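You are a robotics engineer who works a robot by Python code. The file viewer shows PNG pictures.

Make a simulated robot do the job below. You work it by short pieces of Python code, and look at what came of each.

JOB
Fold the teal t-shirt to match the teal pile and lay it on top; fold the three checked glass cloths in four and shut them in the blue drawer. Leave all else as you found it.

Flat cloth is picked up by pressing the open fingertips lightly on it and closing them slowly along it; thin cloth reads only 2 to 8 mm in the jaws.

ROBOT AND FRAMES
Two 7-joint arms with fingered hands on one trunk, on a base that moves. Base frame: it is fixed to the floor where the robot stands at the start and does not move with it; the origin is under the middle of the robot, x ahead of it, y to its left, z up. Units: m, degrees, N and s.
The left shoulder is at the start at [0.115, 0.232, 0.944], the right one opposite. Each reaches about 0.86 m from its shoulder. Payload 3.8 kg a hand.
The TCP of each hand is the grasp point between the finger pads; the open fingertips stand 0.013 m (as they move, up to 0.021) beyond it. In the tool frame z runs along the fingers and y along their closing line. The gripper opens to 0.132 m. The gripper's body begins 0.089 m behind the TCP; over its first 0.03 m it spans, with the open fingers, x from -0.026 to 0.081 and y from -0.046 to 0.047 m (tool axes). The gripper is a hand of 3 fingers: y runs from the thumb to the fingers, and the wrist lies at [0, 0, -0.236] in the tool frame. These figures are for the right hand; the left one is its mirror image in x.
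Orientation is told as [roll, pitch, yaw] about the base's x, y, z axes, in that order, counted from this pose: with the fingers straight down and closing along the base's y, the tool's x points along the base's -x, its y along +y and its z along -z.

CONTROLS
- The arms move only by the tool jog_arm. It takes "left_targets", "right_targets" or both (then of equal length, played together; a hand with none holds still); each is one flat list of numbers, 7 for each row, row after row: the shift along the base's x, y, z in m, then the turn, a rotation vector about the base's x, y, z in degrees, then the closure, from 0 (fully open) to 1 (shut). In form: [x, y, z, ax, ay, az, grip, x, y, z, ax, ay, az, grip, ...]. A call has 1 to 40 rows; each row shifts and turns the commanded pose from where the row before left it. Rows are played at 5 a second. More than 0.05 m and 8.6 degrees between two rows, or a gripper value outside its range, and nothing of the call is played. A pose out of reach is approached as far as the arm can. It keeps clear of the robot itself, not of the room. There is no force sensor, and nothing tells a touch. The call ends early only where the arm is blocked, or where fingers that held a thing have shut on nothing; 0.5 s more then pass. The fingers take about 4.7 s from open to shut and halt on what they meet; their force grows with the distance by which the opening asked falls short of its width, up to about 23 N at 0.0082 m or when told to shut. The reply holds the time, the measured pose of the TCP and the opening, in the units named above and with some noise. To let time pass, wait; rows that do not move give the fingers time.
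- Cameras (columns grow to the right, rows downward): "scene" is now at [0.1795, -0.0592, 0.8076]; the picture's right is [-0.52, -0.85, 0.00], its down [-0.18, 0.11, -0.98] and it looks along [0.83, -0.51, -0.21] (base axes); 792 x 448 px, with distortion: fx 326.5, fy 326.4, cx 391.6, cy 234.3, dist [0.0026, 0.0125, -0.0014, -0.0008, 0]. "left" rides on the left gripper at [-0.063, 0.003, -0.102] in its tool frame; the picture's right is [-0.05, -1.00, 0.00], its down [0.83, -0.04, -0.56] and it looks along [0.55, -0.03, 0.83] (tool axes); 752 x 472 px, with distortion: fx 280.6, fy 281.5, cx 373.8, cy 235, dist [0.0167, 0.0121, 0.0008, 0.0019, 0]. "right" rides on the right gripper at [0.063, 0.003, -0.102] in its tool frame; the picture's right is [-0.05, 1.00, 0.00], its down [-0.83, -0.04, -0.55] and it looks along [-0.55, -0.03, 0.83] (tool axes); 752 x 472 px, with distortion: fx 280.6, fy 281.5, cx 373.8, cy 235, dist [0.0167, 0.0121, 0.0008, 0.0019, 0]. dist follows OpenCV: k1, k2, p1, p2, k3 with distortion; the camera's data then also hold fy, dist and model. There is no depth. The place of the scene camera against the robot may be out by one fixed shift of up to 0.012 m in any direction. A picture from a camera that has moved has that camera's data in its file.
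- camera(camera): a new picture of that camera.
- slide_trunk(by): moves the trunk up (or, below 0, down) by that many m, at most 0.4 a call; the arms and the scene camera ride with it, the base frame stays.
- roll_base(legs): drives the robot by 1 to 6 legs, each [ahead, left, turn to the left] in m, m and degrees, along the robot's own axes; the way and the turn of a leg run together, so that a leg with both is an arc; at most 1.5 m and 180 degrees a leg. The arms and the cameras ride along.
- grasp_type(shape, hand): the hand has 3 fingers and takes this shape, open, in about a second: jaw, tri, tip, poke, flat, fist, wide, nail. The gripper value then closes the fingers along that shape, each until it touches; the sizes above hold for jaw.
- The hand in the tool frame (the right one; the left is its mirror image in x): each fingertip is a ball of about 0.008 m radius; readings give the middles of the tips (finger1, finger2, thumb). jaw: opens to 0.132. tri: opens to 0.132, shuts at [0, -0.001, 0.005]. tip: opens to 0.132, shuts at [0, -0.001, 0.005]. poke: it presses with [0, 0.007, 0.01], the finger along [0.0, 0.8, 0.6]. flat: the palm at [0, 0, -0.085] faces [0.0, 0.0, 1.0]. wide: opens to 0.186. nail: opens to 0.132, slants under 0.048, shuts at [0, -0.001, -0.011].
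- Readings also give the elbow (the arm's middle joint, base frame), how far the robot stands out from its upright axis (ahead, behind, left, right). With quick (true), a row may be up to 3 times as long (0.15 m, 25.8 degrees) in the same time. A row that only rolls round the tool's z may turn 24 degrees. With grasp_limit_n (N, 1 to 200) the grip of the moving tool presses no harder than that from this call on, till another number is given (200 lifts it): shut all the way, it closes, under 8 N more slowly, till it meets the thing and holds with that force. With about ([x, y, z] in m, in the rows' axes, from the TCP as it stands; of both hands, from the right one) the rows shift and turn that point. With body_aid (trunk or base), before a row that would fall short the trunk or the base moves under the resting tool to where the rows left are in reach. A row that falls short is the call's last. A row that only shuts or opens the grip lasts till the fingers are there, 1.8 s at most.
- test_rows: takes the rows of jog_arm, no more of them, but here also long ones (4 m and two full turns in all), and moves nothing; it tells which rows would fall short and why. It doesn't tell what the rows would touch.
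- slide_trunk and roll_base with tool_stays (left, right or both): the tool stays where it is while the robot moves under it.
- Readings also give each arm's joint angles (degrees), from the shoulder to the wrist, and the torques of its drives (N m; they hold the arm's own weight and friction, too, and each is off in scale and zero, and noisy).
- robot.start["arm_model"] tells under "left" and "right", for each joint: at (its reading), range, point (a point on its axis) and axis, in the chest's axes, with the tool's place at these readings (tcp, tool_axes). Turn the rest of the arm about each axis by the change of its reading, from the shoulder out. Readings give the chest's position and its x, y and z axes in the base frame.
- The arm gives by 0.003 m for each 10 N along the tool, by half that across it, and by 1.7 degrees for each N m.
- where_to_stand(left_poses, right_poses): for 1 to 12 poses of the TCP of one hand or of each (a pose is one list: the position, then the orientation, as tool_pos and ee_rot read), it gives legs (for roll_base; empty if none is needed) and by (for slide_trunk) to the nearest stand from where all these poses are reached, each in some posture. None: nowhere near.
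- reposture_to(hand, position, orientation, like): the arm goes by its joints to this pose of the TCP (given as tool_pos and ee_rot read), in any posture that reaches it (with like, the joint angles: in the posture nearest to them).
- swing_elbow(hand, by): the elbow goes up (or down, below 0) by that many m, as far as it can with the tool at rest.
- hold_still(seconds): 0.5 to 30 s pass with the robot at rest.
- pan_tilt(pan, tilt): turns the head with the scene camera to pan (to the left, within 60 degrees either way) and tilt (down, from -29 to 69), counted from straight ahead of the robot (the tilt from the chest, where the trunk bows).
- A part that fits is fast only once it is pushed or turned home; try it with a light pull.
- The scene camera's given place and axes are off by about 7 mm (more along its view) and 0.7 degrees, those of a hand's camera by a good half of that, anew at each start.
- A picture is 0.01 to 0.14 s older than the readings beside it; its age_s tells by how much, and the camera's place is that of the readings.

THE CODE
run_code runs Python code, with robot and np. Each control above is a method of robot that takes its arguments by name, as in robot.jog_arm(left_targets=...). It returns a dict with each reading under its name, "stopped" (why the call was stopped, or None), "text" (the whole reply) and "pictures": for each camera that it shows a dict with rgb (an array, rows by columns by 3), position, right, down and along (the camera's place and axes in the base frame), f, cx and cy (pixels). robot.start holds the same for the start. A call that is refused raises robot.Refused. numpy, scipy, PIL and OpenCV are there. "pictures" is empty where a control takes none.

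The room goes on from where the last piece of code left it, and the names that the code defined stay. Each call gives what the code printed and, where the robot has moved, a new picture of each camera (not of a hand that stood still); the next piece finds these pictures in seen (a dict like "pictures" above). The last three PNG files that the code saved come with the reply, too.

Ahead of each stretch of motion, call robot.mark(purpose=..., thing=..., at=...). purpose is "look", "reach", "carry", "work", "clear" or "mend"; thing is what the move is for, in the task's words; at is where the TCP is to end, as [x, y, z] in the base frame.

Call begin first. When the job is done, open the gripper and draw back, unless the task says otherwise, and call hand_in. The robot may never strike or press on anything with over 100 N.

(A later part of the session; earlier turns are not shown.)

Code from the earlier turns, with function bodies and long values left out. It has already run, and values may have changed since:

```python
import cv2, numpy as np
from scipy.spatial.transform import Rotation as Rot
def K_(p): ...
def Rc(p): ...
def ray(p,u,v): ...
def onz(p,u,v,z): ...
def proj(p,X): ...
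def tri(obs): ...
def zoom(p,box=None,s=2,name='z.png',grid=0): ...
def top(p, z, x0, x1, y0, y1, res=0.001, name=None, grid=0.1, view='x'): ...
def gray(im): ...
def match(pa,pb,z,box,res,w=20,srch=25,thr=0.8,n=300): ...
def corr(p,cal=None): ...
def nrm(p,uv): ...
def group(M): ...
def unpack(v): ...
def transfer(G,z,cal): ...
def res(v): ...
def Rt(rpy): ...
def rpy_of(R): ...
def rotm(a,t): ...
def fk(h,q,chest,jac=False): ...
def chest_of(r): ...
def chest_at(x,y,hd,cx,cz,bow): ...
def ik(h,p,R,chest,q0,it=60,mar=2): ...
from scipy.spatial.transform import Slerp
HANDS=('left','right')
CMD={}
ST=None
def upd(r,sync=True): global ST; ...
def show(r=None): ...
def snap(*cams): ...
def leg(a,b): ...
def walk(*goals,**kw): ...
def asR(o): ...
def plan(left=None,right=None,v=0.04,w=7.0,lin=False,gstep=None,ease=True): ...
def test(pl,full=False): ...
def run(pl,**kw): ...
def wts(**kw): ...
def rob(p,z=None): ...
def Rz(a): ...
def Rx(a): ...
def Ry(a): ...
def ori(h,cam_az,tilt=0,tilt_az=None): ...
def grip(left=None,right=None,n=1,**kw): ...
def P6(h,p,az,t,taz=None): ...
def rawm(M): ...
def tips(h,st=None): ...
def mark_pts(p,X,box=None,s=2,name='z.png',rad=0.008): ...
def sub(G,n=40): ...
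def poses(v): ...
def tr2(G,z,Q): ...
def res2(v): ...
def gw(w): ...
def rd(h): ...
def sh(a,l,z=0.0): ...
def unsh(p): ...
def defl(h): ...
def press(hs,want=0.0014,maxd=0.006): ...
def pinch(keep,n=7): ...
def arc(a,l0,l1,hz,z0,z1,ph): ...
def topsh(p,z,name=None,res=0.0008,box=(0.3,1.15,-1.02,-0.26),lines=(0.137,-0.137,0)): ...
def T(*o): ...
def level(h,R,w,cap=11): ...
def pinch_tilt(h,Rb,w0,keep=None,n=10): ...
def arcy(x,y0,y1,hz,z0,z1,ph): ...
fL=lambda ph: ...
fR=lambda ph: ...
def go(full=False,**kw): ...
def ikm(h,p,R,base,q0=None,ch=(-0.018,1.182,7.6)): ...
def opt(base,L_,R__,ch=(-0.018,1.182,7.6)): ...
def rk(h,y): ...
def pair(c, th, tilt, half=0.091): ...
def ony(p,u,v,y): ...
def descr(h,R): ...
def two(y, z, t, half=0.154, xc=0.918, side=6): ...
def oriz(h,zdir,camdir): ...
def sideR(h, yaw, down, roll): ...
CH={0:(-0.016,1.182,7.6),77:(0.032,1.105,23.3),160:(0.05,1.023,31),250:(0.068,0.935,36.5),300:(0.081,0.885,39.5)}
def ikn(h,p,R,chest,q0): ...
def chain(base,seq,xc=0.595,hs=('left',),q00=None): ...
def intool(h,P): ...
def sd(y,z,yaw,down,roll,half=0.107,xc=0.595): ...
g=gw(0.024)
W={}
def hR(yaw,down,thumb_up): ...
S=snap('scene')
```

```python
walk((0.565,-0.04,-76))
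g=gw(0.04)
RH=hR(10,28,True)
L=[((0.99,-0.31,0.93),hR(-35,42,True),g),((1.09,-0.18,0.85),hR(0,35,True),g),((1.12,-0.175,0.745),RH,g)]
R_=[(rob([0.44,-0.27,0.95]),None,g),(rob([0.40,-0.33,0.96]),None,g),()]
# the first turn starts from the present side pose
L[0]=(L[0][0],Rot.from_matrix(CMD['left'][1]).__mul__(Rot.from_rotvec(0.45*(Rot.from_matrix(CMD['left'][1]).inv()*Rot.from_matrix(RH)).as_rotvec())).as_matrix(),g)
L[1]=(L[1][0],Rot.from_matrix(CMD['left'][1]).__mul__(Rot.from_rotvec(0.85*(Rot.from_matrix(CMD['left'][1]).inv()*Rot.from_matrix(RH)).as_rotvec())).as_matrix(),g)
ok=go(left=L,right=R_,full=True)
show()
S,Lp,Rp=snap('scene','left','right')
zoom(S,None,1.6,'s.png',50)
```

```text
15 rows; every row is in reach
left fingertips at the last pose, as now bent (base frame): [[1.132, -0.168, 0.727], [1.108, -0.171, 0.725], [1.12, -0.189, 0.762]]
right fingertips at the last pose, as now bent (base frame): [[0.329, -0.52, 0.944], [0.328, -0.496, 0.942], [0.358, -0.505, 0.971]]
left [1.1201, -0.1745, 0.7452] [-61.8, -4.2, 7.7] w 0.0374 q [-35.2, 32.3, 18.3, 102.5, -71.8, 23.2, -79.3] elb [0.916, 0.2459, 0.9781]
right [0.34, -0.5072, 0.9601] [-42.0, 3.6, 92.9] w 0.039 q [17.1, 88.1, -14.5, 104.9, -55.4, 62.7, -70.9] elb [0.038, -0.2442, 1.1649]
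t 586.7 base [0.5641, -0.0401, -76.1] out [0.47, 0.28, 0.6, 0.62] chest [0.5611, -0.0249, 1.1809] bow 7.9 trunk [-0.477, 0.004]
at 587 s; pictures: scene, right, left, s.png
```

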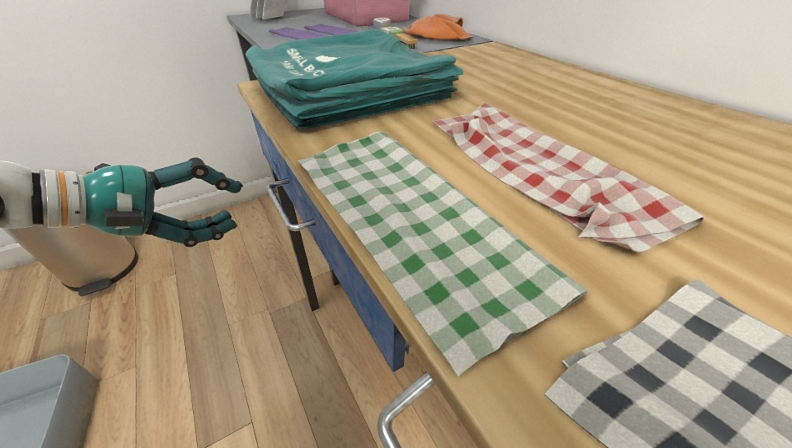

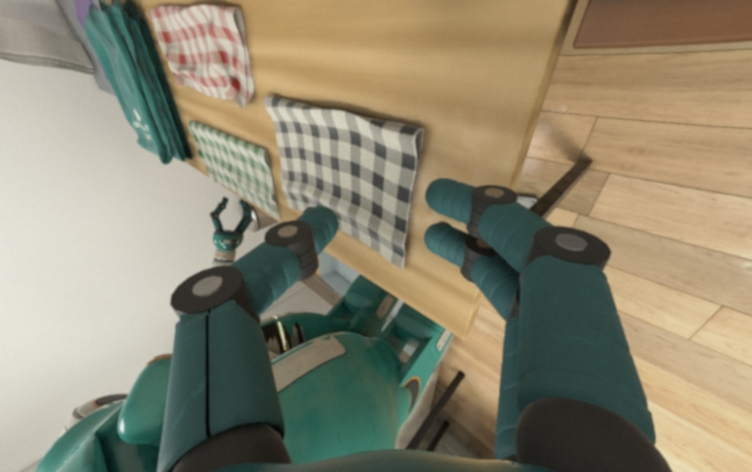

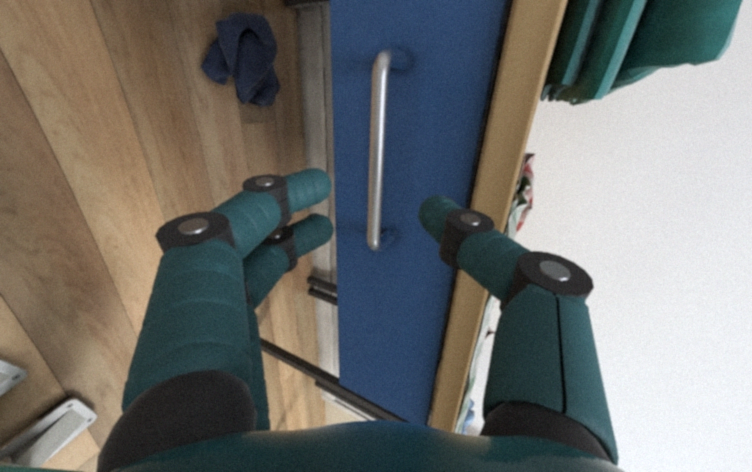

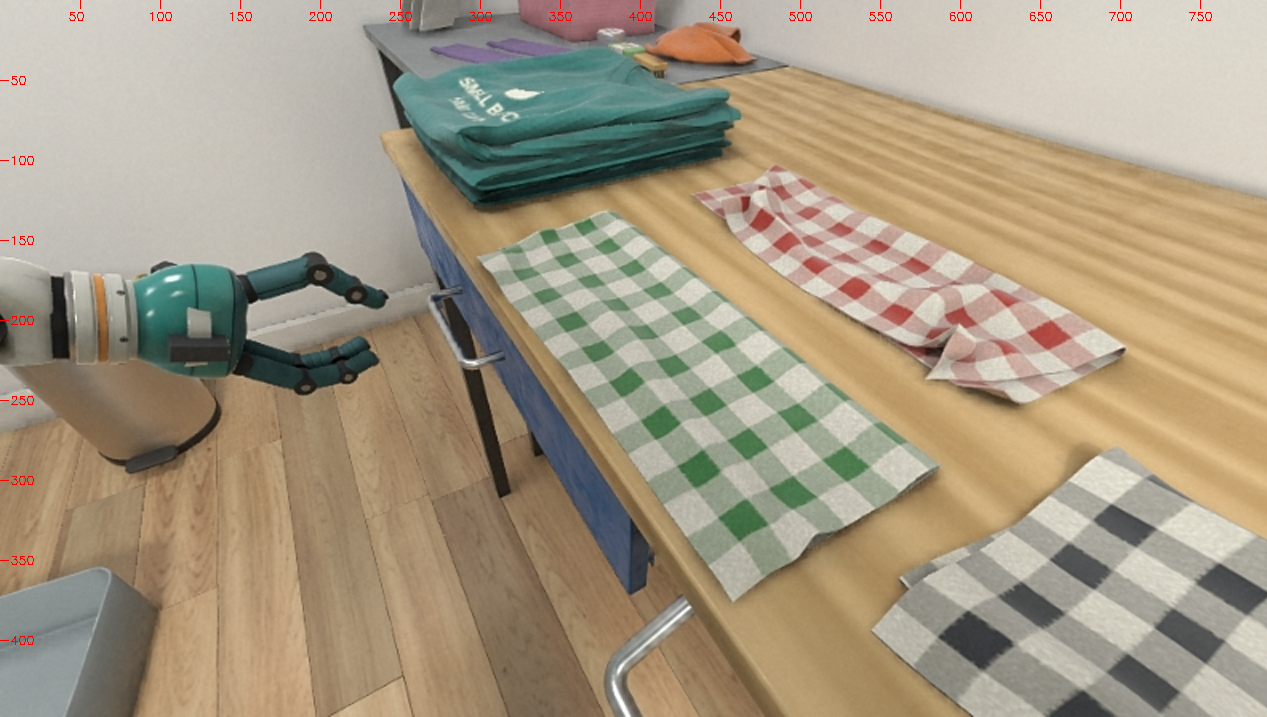

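```python
a=T((S,270.5,187),(Lp,382,61));b=T((S,292,227),(Lp,373.5,245))
c=T((S,288,181),(Lp,399,60));d=T((S,314,222),(Lp,387,236))
print(intool('left',(a+b)/2))
for h,P in (('tip',tips('left')),): print(P,[np.round(np.ravel(proj(S,x)),1) for x in P])
zoom(S,(150,140,350,270),5,'s.png',20)
```

```text
[ 1.189  -0.2476  0.7089] sh [0.8241 0.2151] [[0.0, -1.0], [-2.6, 1.5]]
[ 1.064  -0.247   0.7103] sh [0.6991 0.2163] [[0.1, -0.3], [-0.5, 0.3]]
[ 1.1937 -0.2796  0.707 ] sh [0.8287 0.1831] [[-0.0, -0.4], [-1.0, 0.6]]
[ 1.0592 -0.2792  0.7085] sh [0.6941 0.1841] [[-0.1, 0.5], [0.8, -0.4]]
[ 0.006  -0.0034  0.081 ]
[[ 1.1327 -0.1647  0.7193]
 [ 1.109  -0.1684  0.7177]
 [ 1.1211 -0.1922  0.7692]] [array([223.8, 213.9]), array([229.7, 222.8]), array([233.6, 185.2])]
at 587 s; pictures: s.png
```

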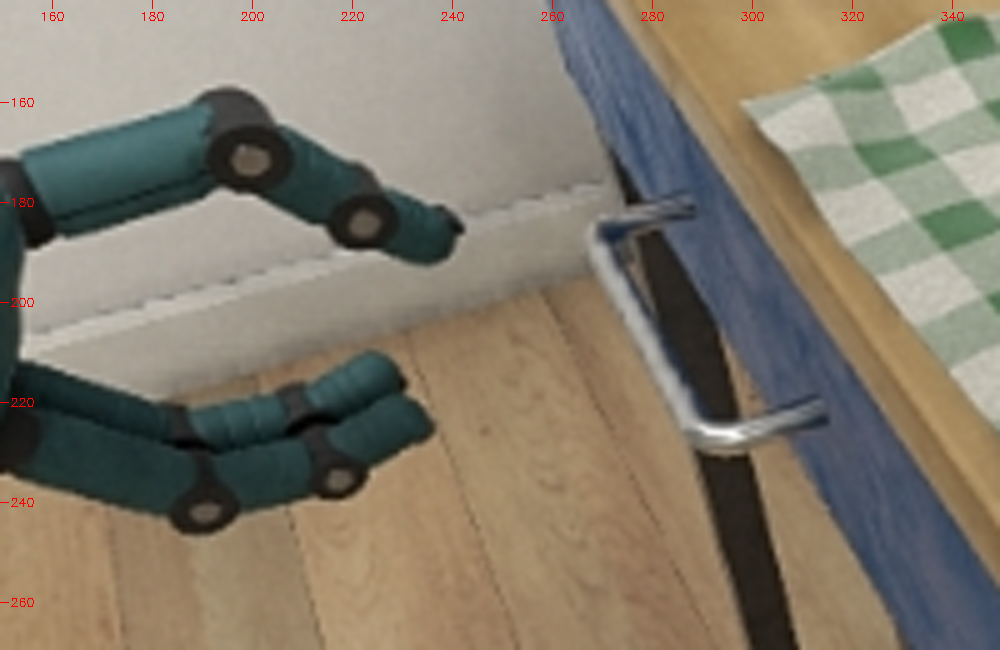

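```python
RH=hR(3,18,True);BAR=np.array([1.127,-0.247,0.7095]);g=gw(0.028)
pg=BAR+RH[:,2]*0.007
ok=go(left=[(pg-RH[:,2]*0.035,RH,g),(pg,RH,g)],v=[0.02,0.012],full=True)
Lp=snap('left');zoom(Lp,(250,100,520,330),3,'l0.png')
grip(left=1.0,n=3);grip(left=1.0,n=1);rd('left')
S,Lp=snap('scene','left')
zoom(S,(150,140,350,270),5,'s.png',20)
```

```text
7 rows; every row is in reach
left fingertips at the last pose, as now bent (base frame): [[1.139, -0.25, 0.681], [1.115, -0.251, 0.68], [1.127, -0.267, 0.734]]
left cmd [ 1.1273 -0.2536  0.7073] meas [1.127, -0.2542, 0.7089] [-72.2, -0.9, 2.6] w 0.0 tq [-1.91, 8.51, 3.26, 2.93, 0.23, -0.06, 0.11] tips [[-0.0119, 0.003, 0.0027], [0.0117, 0.0036, 0.0032], [0.0005, -0.0028, 0.0019]]
at 591 s; pictures: scene, left, l0.png, s.png
```

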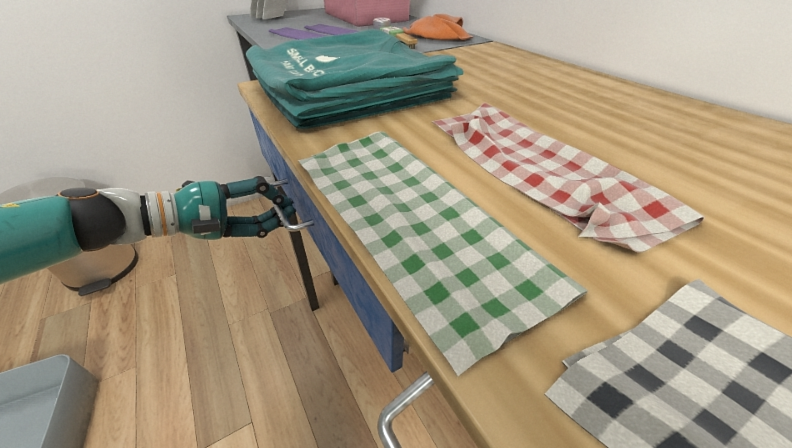

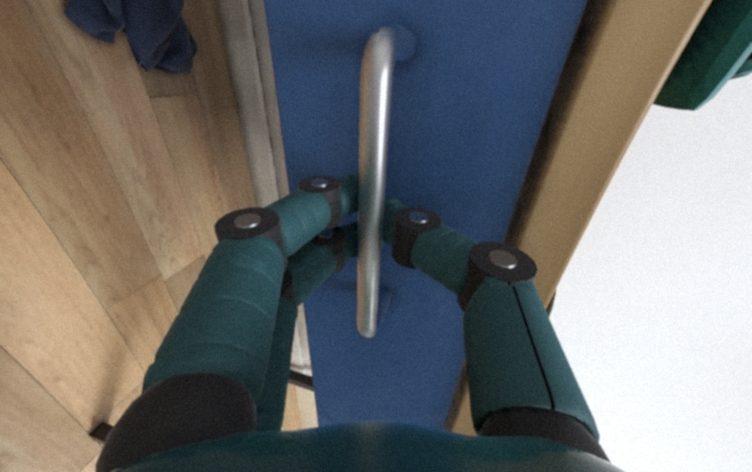

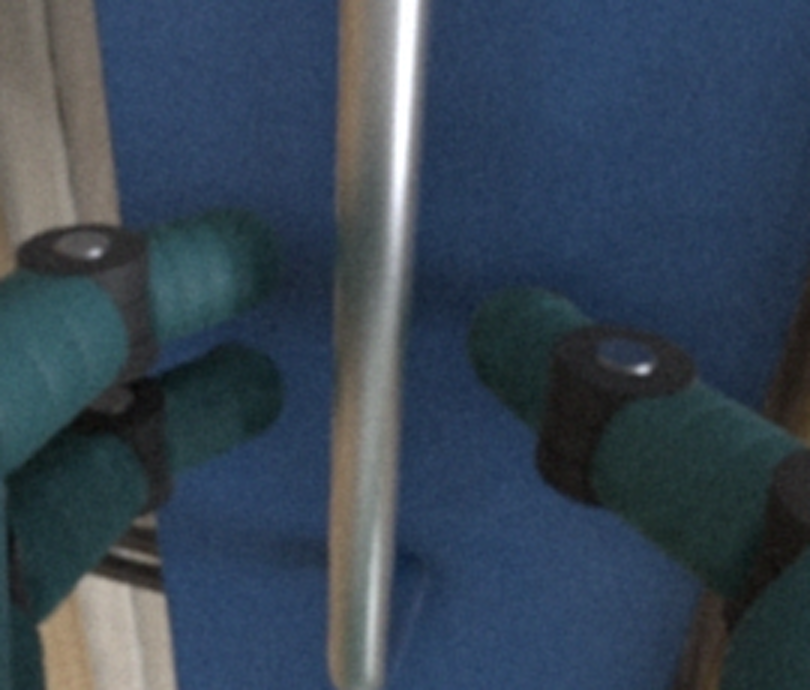

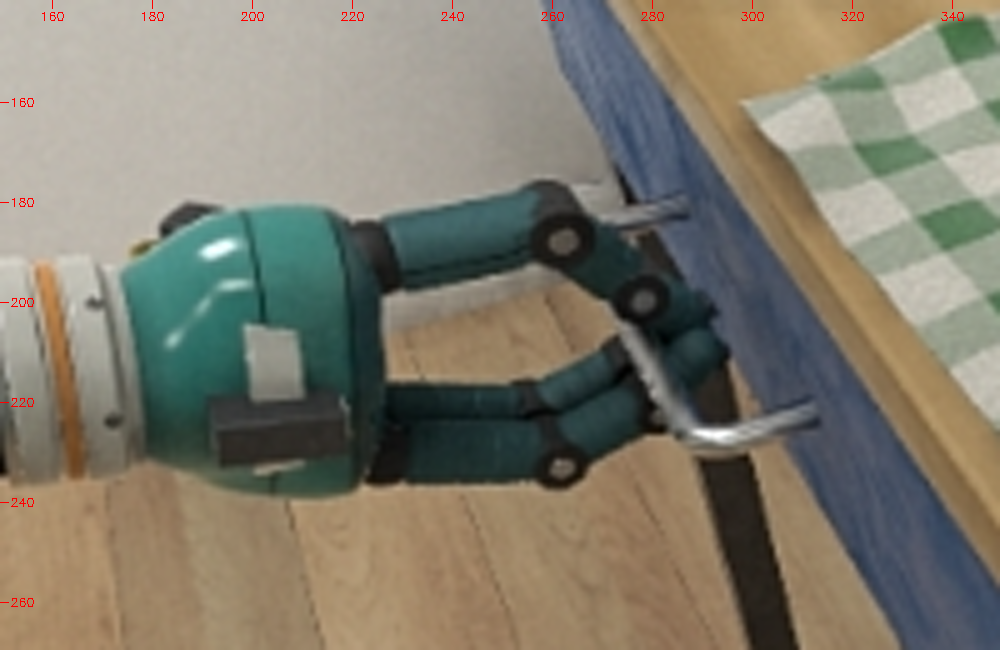

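```python
robot.mark(purpose='work',thing='blue drawer',at=[1.127,-0.034,0.708])
p0=CMD['left'][0].copy();DRAW_P0=p0.copy();DRAW_R=RH.copy()
ok=go(left=[(p0+[0,0.02,0.001],),(p0+[0,0.22,0.001],)],v=[0.008,0.02],full=True,lin=True)
rd('left')
S,Lp=snap('scene','left')
zoom(S,None,1.6,'s.png',50)
```

```text
14 rows; every row is in reach
left fingertips at the last pose, as now bent (base frame): [[1.139, -0.035, 0.705], [1.115, -0.036, 0.705], [1.127, -0.036, 0.711]]
left cmd [ 1.1273 -0.0336  0.7083] meas [1.1271, -0.0349, 0.7097] [-72.1, -0.7, 2.6] w 0.0 tq [-6.8, 8.88, 5.32, 1.02, 0.52, 0.09, -0.06] tips [[-0.0118, 0.0021, 0.003], [0.0124, 0.0021, 0.003], [0.0004, -0.0014, 0.001]]
at 595 s; pictures: scene, left, s.png
```

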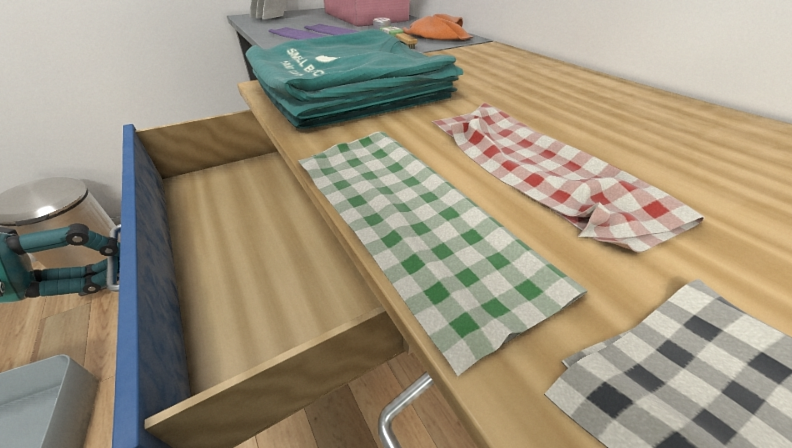

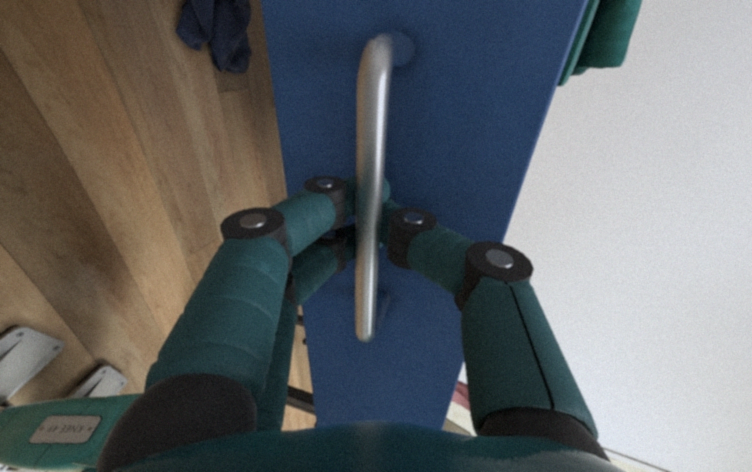

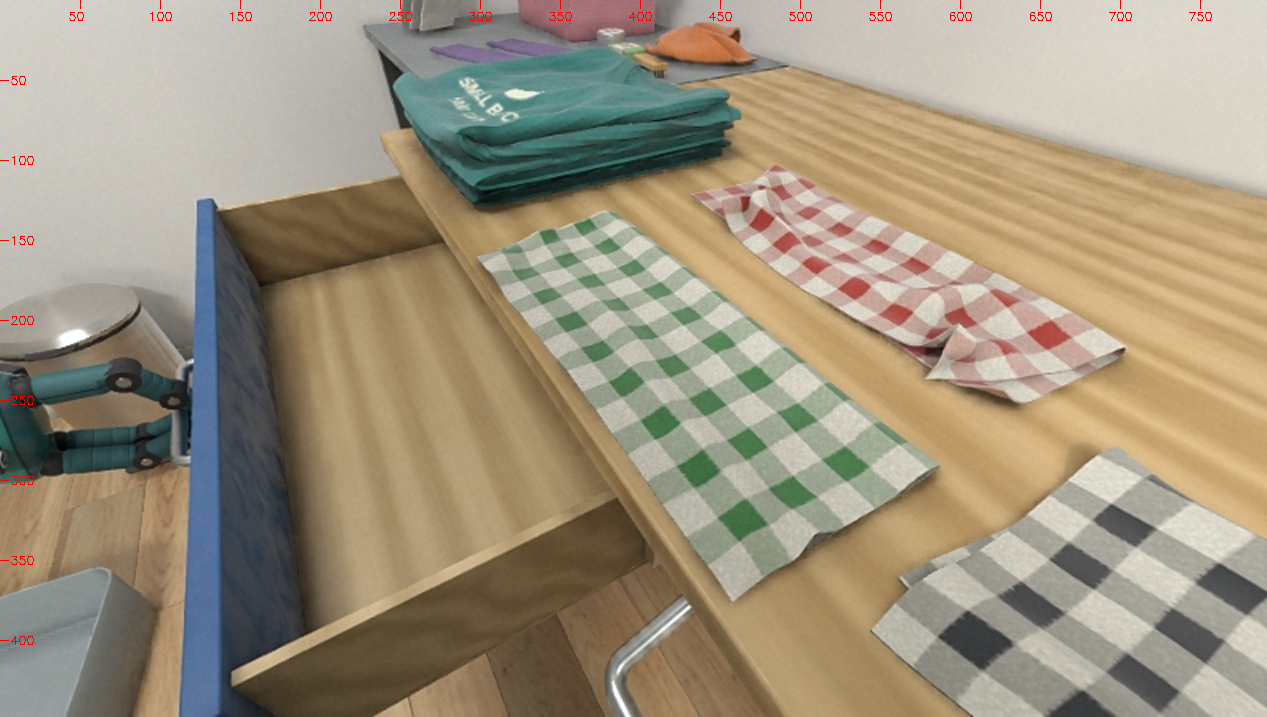

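```python
for dy in (0.26,0.30):
    ok=go(left=[(p0+[0,dy,0.001],)],v=0.012,lin=True)
    lag=CMD['left'][0][1]-ST['left_tool_pos'][1];print(dy,'lag %.4f'%lag,ST['left_joint torques'],ST['left_grip_width'])
    if not ok or lag>0.003 or ST['left_grip_width']>0.004: break
S,Lp=snap('scene','left')
zoom(S,None,1.6,'s.png',50)
show()
```

```text
0.26 lag 0.0023 [-8.63, 8.5, 4.75, 1.03, 0.26, 0.08, -0.02] 0.0
0.3 lag 0.0016 [-8.86, 9.13, 4.37, 0.41, 0.2, -0.18, -0.03] 0.0
left [1.1269, 0.0448, 0.7097] [-72.2, -0.8, 2.6] w 0.0 q [-35.0, 23.5, 39.8, 59.6, -44.5, 77.0, -123.1] elb [0.879, 0.2482, 0.963]
right [0.3401, -0.5065, 0.9597] [-42.1, 3.5, 92.9] w 0.039 q [16.9, 88.2, -14.4, 105.1, -55.4, 62.6, -70.9] elb [0.0379, -0.243, 1.1651]
t 597.5 base [0.5641, -0.0401, -76.1] out [0.47, 0.28, 0.68, 0.62] chest [0.5608, -0.0251, 1.1809] bow 7.9 trunk [-0.477, 0.004]
at 597 s; pictures: scene, left, s.png
```

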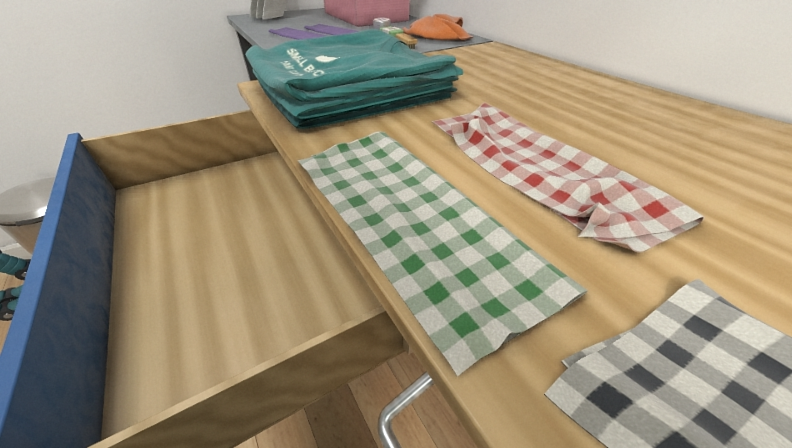

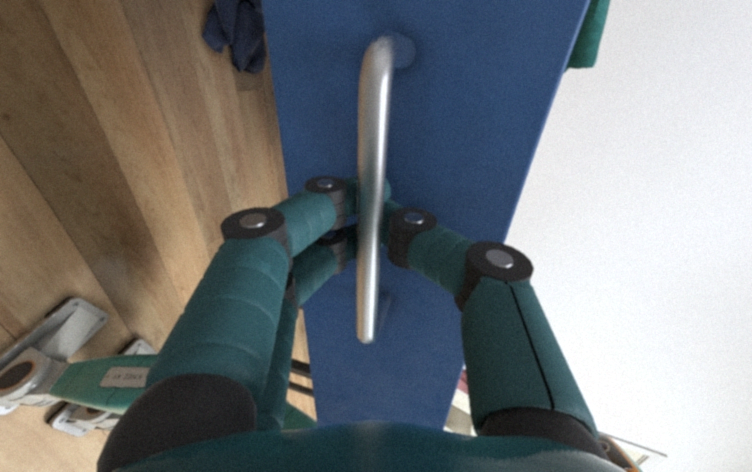

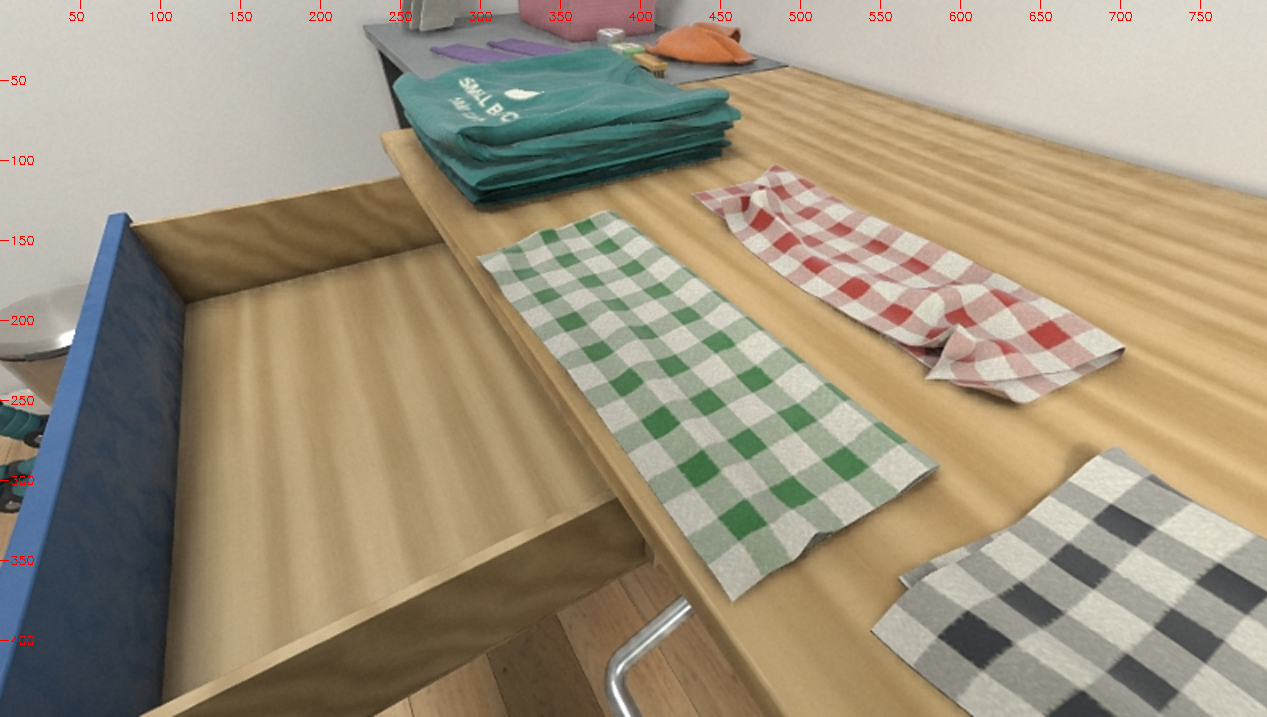

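```python
for uv in [(116,189),(82,140),(104,436)]: print(uv,ony(S,*uv,0.003))
top(S,0.806,0.38,1.14,-0.68,-0.26,0.0007,'t.png',0.05,'y')
robot.mark(purpose='clear',thing='blue drawer',at=[1.127,0.09,0.73])
g=gw(0.035)
p=CMD['left'][0]
Rv=ori('left',-90)
sl=Slerp([0,1],Rot.from_matrix([RH,Rv]))
pl=plan(left=[(p,RH,gw(0.028)),(p+[0,0.04,0.012],RH,g),((1.11,0.07,0.83),sl(0.25).as_matrix(),g),((1.02,-0.15,0.90),sl(0.7).as_matrix(),g),((0.917,-0.355,0.885),Rv,gw(0.04))],gstep=0.06,v=[0.02,0.02,0.035,0.04,0.04])
r=test(pl,True)
```

```text
(116, 189) [1.3853 0.003  0.6685]
(82, 140) [1.389  0.003  0.7668]
(104, 436) [0.9068 0.003  0.6596]
24 rows; every row is in reach
left fingertips at the last pose, as now bent (base frame): [[0.918, -0.367, 0.883], [0.918, -0.343, 0.883], [0.914, -0.355, 0.885]]
at 597 s; pictures: scene, t.png
```

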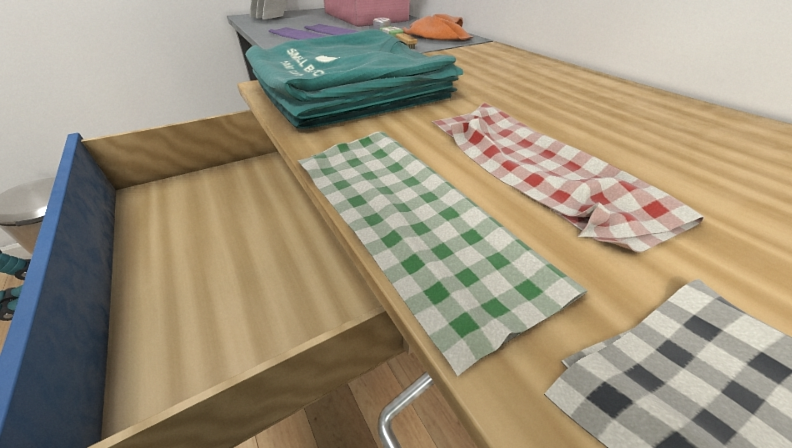

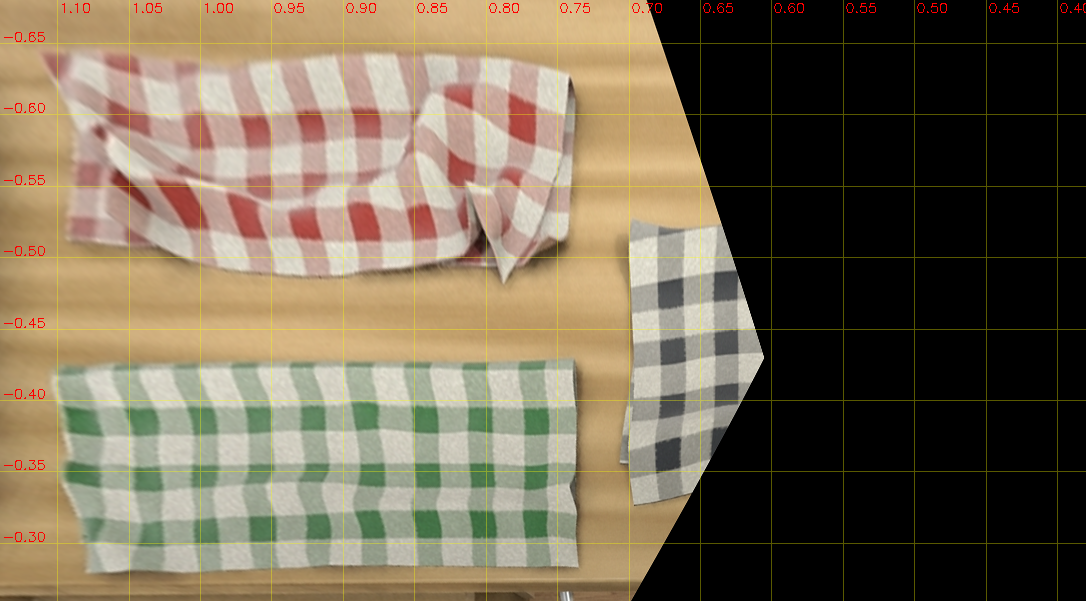

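```python
pl=plan(left=[(p,RH,gw(0.028)),(p+[0,0.045,0.012],RH,g)],gstep=0.06,v=0.02);run(pl)
robot.mark(purpose='reach',thing='green checked glass cloth',at=[0.913,-0.36,0.811])
ok=go(left=[((1.11,0.075,0.83),sl(0.25).as_matrix(),g),((1.02,-0.15,0.90),sl(0.7).as_matrix(),g),((0.914,-0.358,0.87),Rv,gw(0.04))],v=[0.035,0.04,0.04])
show()
S,Lp=snap('scene','left')
top(Lp,0.805,0.70,1.14,-0.48,-0.24,0.0005,'t.png',0.05,'y')
```

```text
left [0.9141, -0.358, 0.8703] [-0.2, 0.3, -89.9] w 0.0384 q [45.4, 59.9, -36.6, 115.4, -108.7, 100.2, -49.8] elb [1.083, -0.1161, 1.064]
right [0.3403, -0.5062, 0.9598] [-42.0, 3.5, 92.9] w 0.039 q [17.0, 89.2, -14.7, 105.4, -54.4, 61.8, -71.4] elb [0.0381, -0.2439, 1.169]
t 605.4 base [0.5641, -0.0401, -76.1] out [0.48, 0.28, 0.56, 0.62] chest [0.5614, -0.0259, 1.1799] bow 8.3 trunk [-0.477, 0.004]
at 605 s; pictures: scene, left, t.png
```

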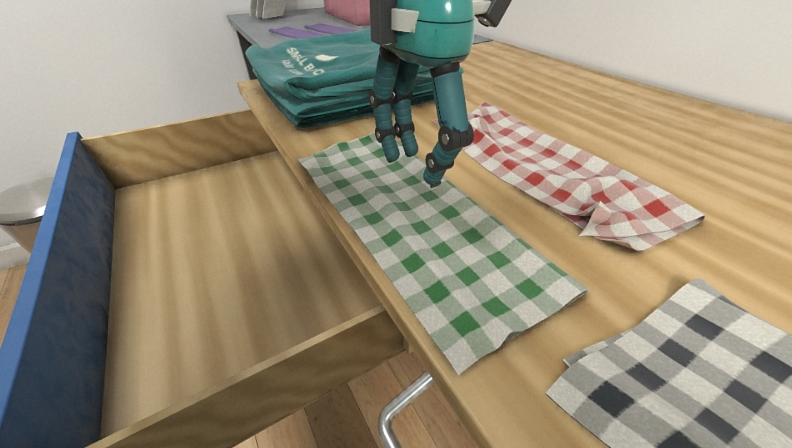

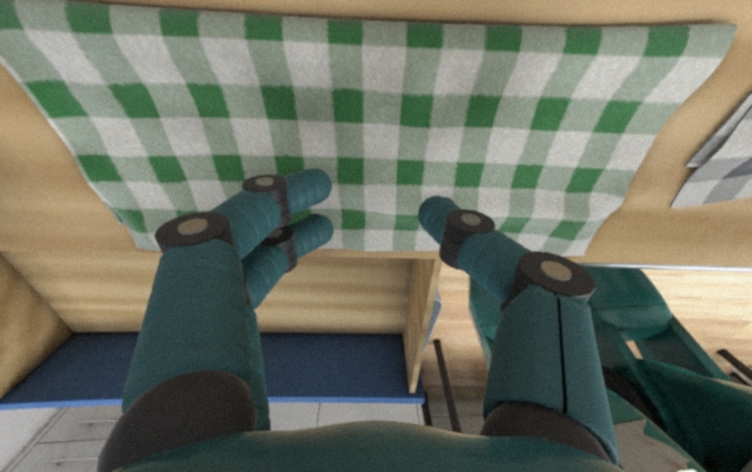

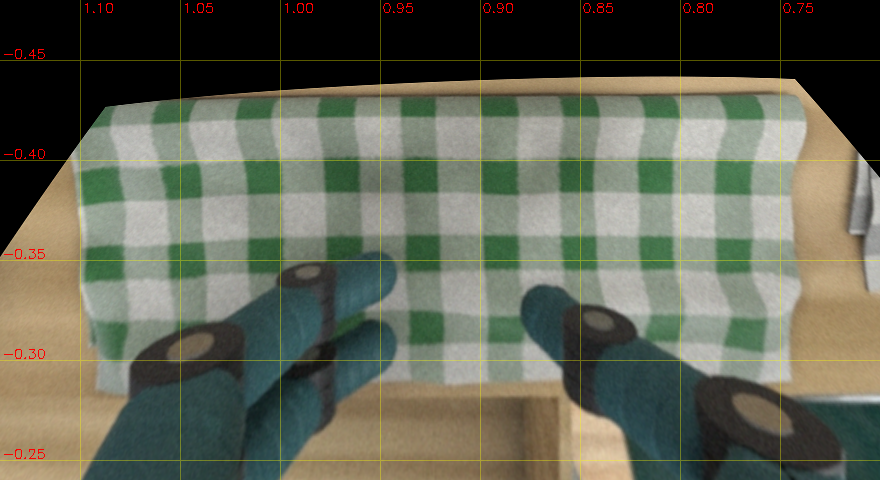

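```python
go(left=[((0.919,-0.364,0.825),),((0.919,-0.364,0.8115),)],v=[0.025,0.007])
press(['left'],want=0.0018,maxd=0.004)
pinch(dict(left=None),8)
robot.mark(purpose='work',thing='green checked glass cloth',at=[0.919,-0.364,1.02])
go(left=[(CMD['left'][0]+[0,0,0.06],)],v=0.012)
rd('left')
S,Lp=snap('scene','left')
zoom(S,(250,60,650,400),2.5,'s.png')
```

```text
defl {'left': (np.float64(0.8115), np.float64(0.0021))}
left cmd [ 0.919  -0.364   0.8115] meas [0.9191, -0.3634, 0.8143] [-0.1, 0.2, -89.9] w 0.0 tq [7.34, 7.07, 5.17, 1.51, 0.18, -0.15, 0.1] tips [[-0.0115, 0.0042, 0.0057], [0.0121, 0.0032, 0.0061], [0.0006, -0.0042, 0.0055]]
left cmd [ 0.919  -0.364   0.8715] meas [0.9183, -0.3634, 0.8721] [-0.2, 0.1, -90.0] w 0.0 tq [8.66, 7.93, 6.58, 0.67, 0.02, -0.02, 0.03] tips [[-0.0119, 0.0028, 0.0048], [0.0115, 0.0028, 0.0047], [-0.0004, -0.0041, 0.0034]]
at 612 s; pictures: scene, left, s.png
```

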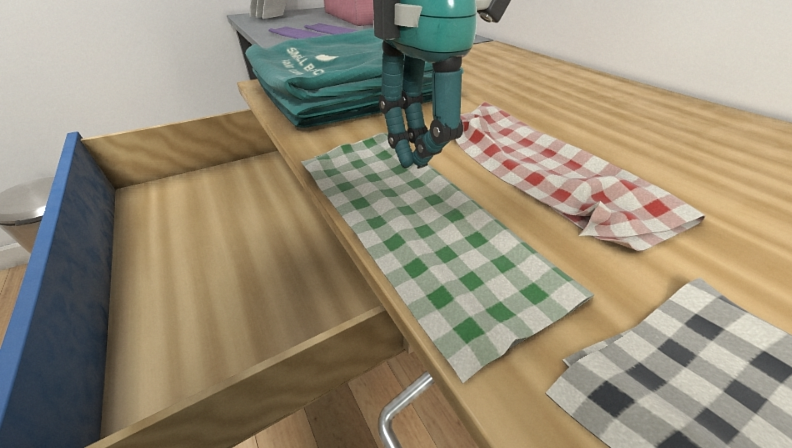

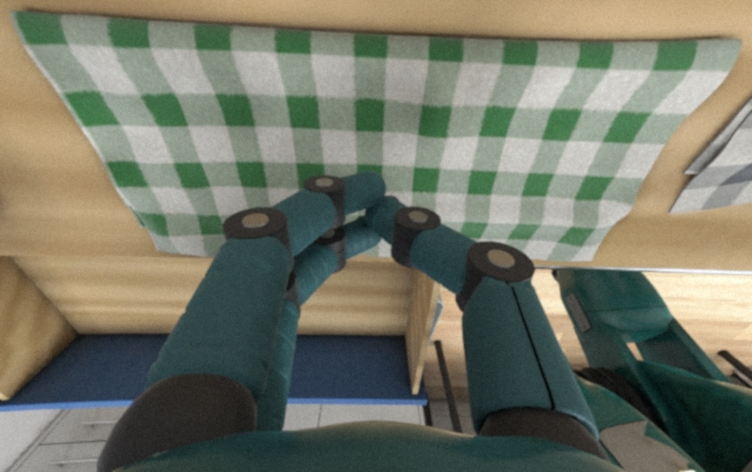

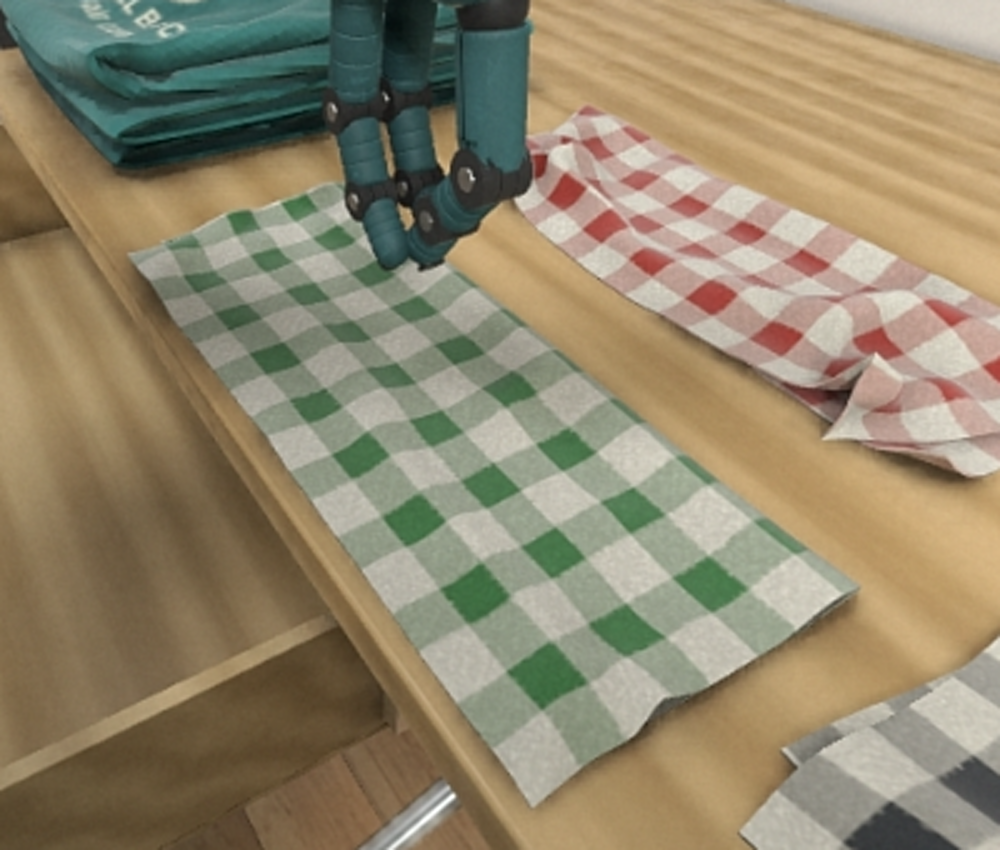

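```python
im=top(Lp,0.805,0.70,1.14,-0.48,-0.24,0.0005,'t0.png',0.05,'y')
robot.mark(purpose='mend',thing='green checked glass cloth',at=[0.916,-0.368,0.81])
g=gw(0.066)
go(left=[((0.917,-0.368,0.83),None,g),((0.917,-0.368,0.8105),None,g)],v=[0.02,0.007],gstep=0.06)
rd('left')
press(['left'],want=0.003,maxd=0.003)
grip(left=gw(0.03),n=6);rd('left')
S,Lp=snap('scene','left')
zoom(S,(250,60,650,400),2.5,'s.png')
```

```text
left cmd [ 0.917  -0.368   0.8105] meas [0.9168, -0.3673, 0.8135] [0.1, 0.1, -90.0] w 0.0658 tq [6.95, 6.63, 3.92, 0.58, 0.05, -0.26, 0.03] tips [[-0.0126, 0.0416, 0.0051], [0.0124, 0.0411, 0.0054], [0.0004, -0.0422, 0.0045]]
defl {'left': (np.float64(0.8105), np.float64(0.003))}
left cmd [ 0.917  -0.368   0.8105] meas [0.9161, -0.3675, 0.812] [-0.2, 0.1, -90.0] w 0.0177 tq [7.53, 8.61, 5.82, 1.43, -0.09, 0.13, 0.05] tips [[-0.0122, 0.0121, 0.0036], [0.0116, 0.012, 0.0022], [-0.0004, -0.0147, 0.0025]]
at 617 s; pictures: scene, left, t0.png, s.png
```

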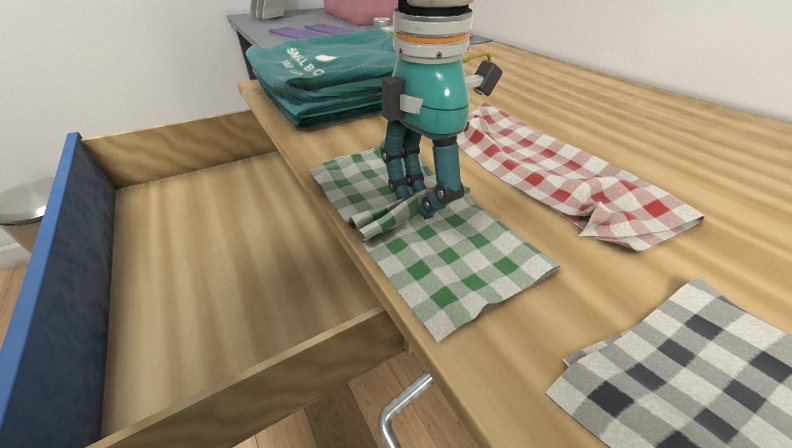

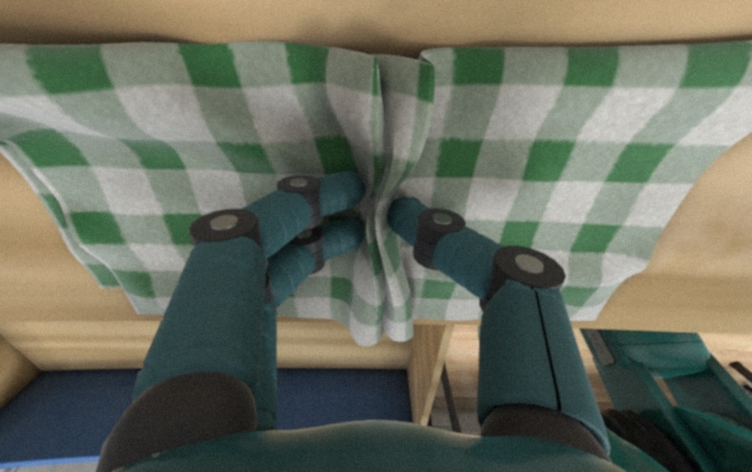

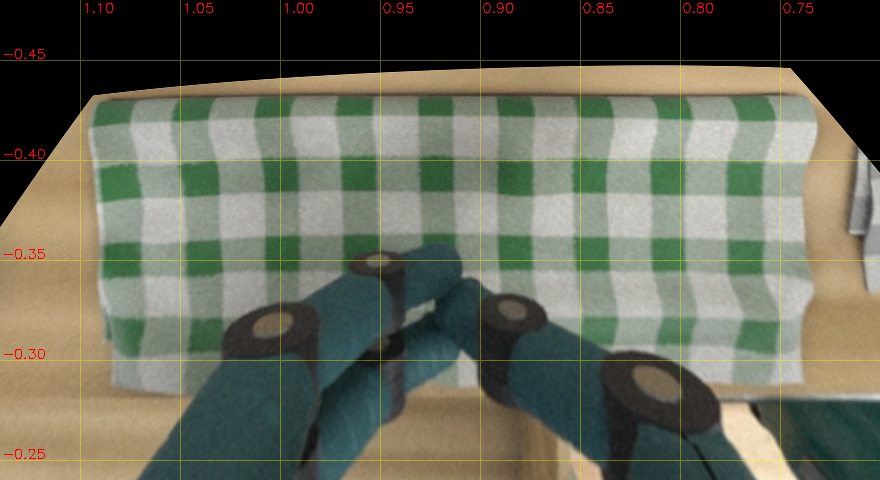

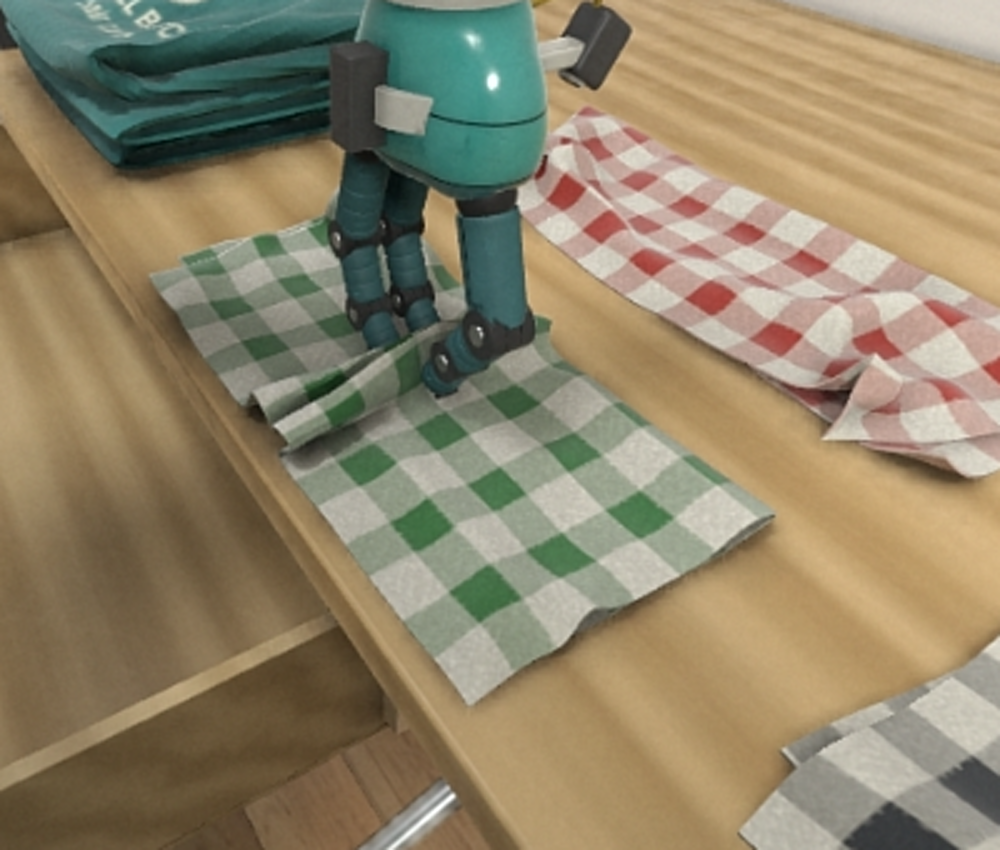

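```python
grip(left=1.0,n=3);grip(left=1.0,n=2);rd('left')
robot.mark(purpose='work',thing='green checked glass cloth',at=[0.917,-0.368,1.01])
go(left=[(CMD['left'][0]+[0,0,0.02],),(CMD['left'][0]+[0,0,0.09],)],v=[0.007,0.018])
rd('left')
S,Lp=snap('scene','left')
zoom(S,(250,60,650,400),2.5,'s.png')
```

```text
left cmd [ 0.917  -0.368   0.8105] meas [0.9162, -0.3676, 0.8122] [-0.2, 0.1, -90.0] w 0.0097 tq [7.1, 8.15, 5.13, 1.32, -0.05, 0.08, 0.01] tips [[-0.0114, 0.0066, 0.0023], [0.0116, 0.0076, 0.0025], [0.0, -0.0077, 0.0012]]
left cmd [ 0.917  -0.368   0.9005] meas [0.9161, -0.3675, 0.9008] [-0.2, 0.1, -90.0] w 0.0095 tq [8.58, 8.74, 7.46, 1.11, 0.09, 0.13, -0.02] tips [[-0.0114, 0.0066, 0.0023], [0.0116, 0.0076, 0.0025], [0.0, -0.0072, 0.0014]]
at 621 s; pictures: scene, left, s.png
```

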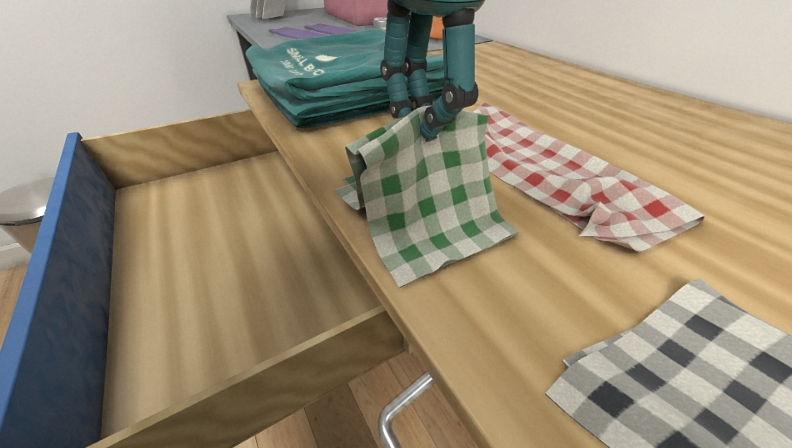

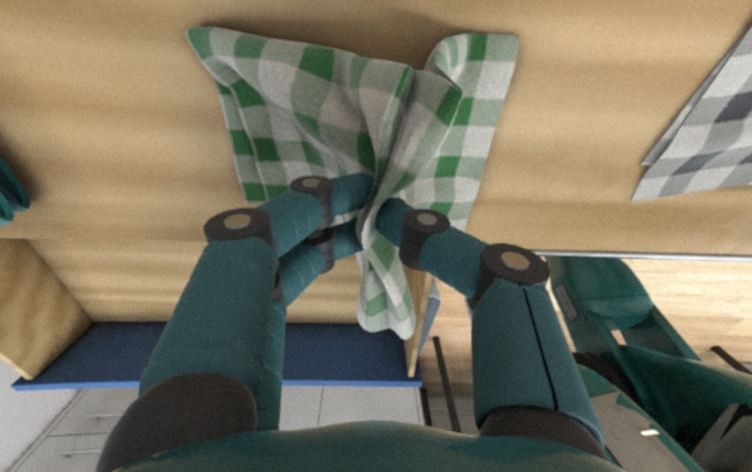

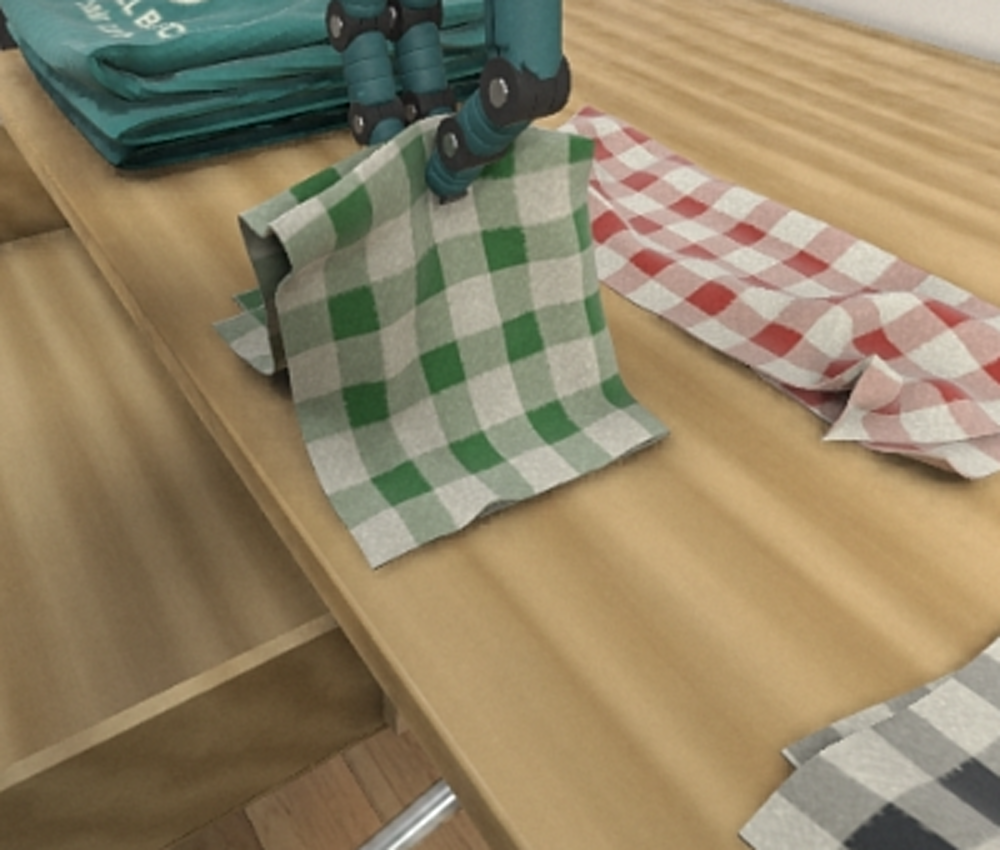

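```python
robot.mark(purpose='carry',thing='green checked glass cloth',at=[1.20,-0.14,0.69])
W=[((0.925,-0.362,0.985),Rv),((1.03,-0.22,0.99),ori('left',-90,6,0)),((1.20,-0.14,0.94),ori('left',-90,16,0)),((1.295,-0.14,0.845),ori('left',-90,24,0))]
ok=go(left=W,v=[0.025,0.03,0.03,0.022],full=True)
rd('left');show()
S,Lp=snap('scene','left')
zoom(S,(80,20,400,280),3,'s.png',20)
```

```text
23 rows; every row is in reach
left fingertips at the last pose, as now bent (base frame): [[1.302, -0.152, 0.846], [1.302, -0.128, 0.846], [1.289, -0.14, 0.842]]
left cmd [ 1.295 -0.14   0.845] meas [1.2947, -0.1394, 0.8465] [23.9, 0.2, -90.1] w 0.0094 tq [3.3, 16.14, 4.93, -1.63, -0.13, 0.13, -0.07] tips [[-0.0114, 0.0066, 0.0023], [0.0116, 0.0076, 0.0025], [0.0, -0.0072, 0.0014]]
left [1.2947, -0.1394, 0.8465] [23.9, 0.2, -90.1] w 0.0094 q [26.6, 111.0, -63.9, 101.9, -108.0, 41.9, -80.8] elb [1.1089, 0.054, 1.2722]
right [0.3401, -0.5064, 0.96] [-42.1, 3.5, 92.9] w 0.039 q [17.2, 89.1, -15.0, 105.2, -54.5, 61.9, -71.4] elb [0.0381, -0.2439, 1.169]
t 627.0 base [0.5641, -0.0401, -76.1] out [0.47, 0.28, 0.72, 0.62] chest [0.5613, -0.0255, 1.1804] bow 8.2 trunk [-0.477, 0.004]
at 627 s; pictures: scene, left, s.png
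```

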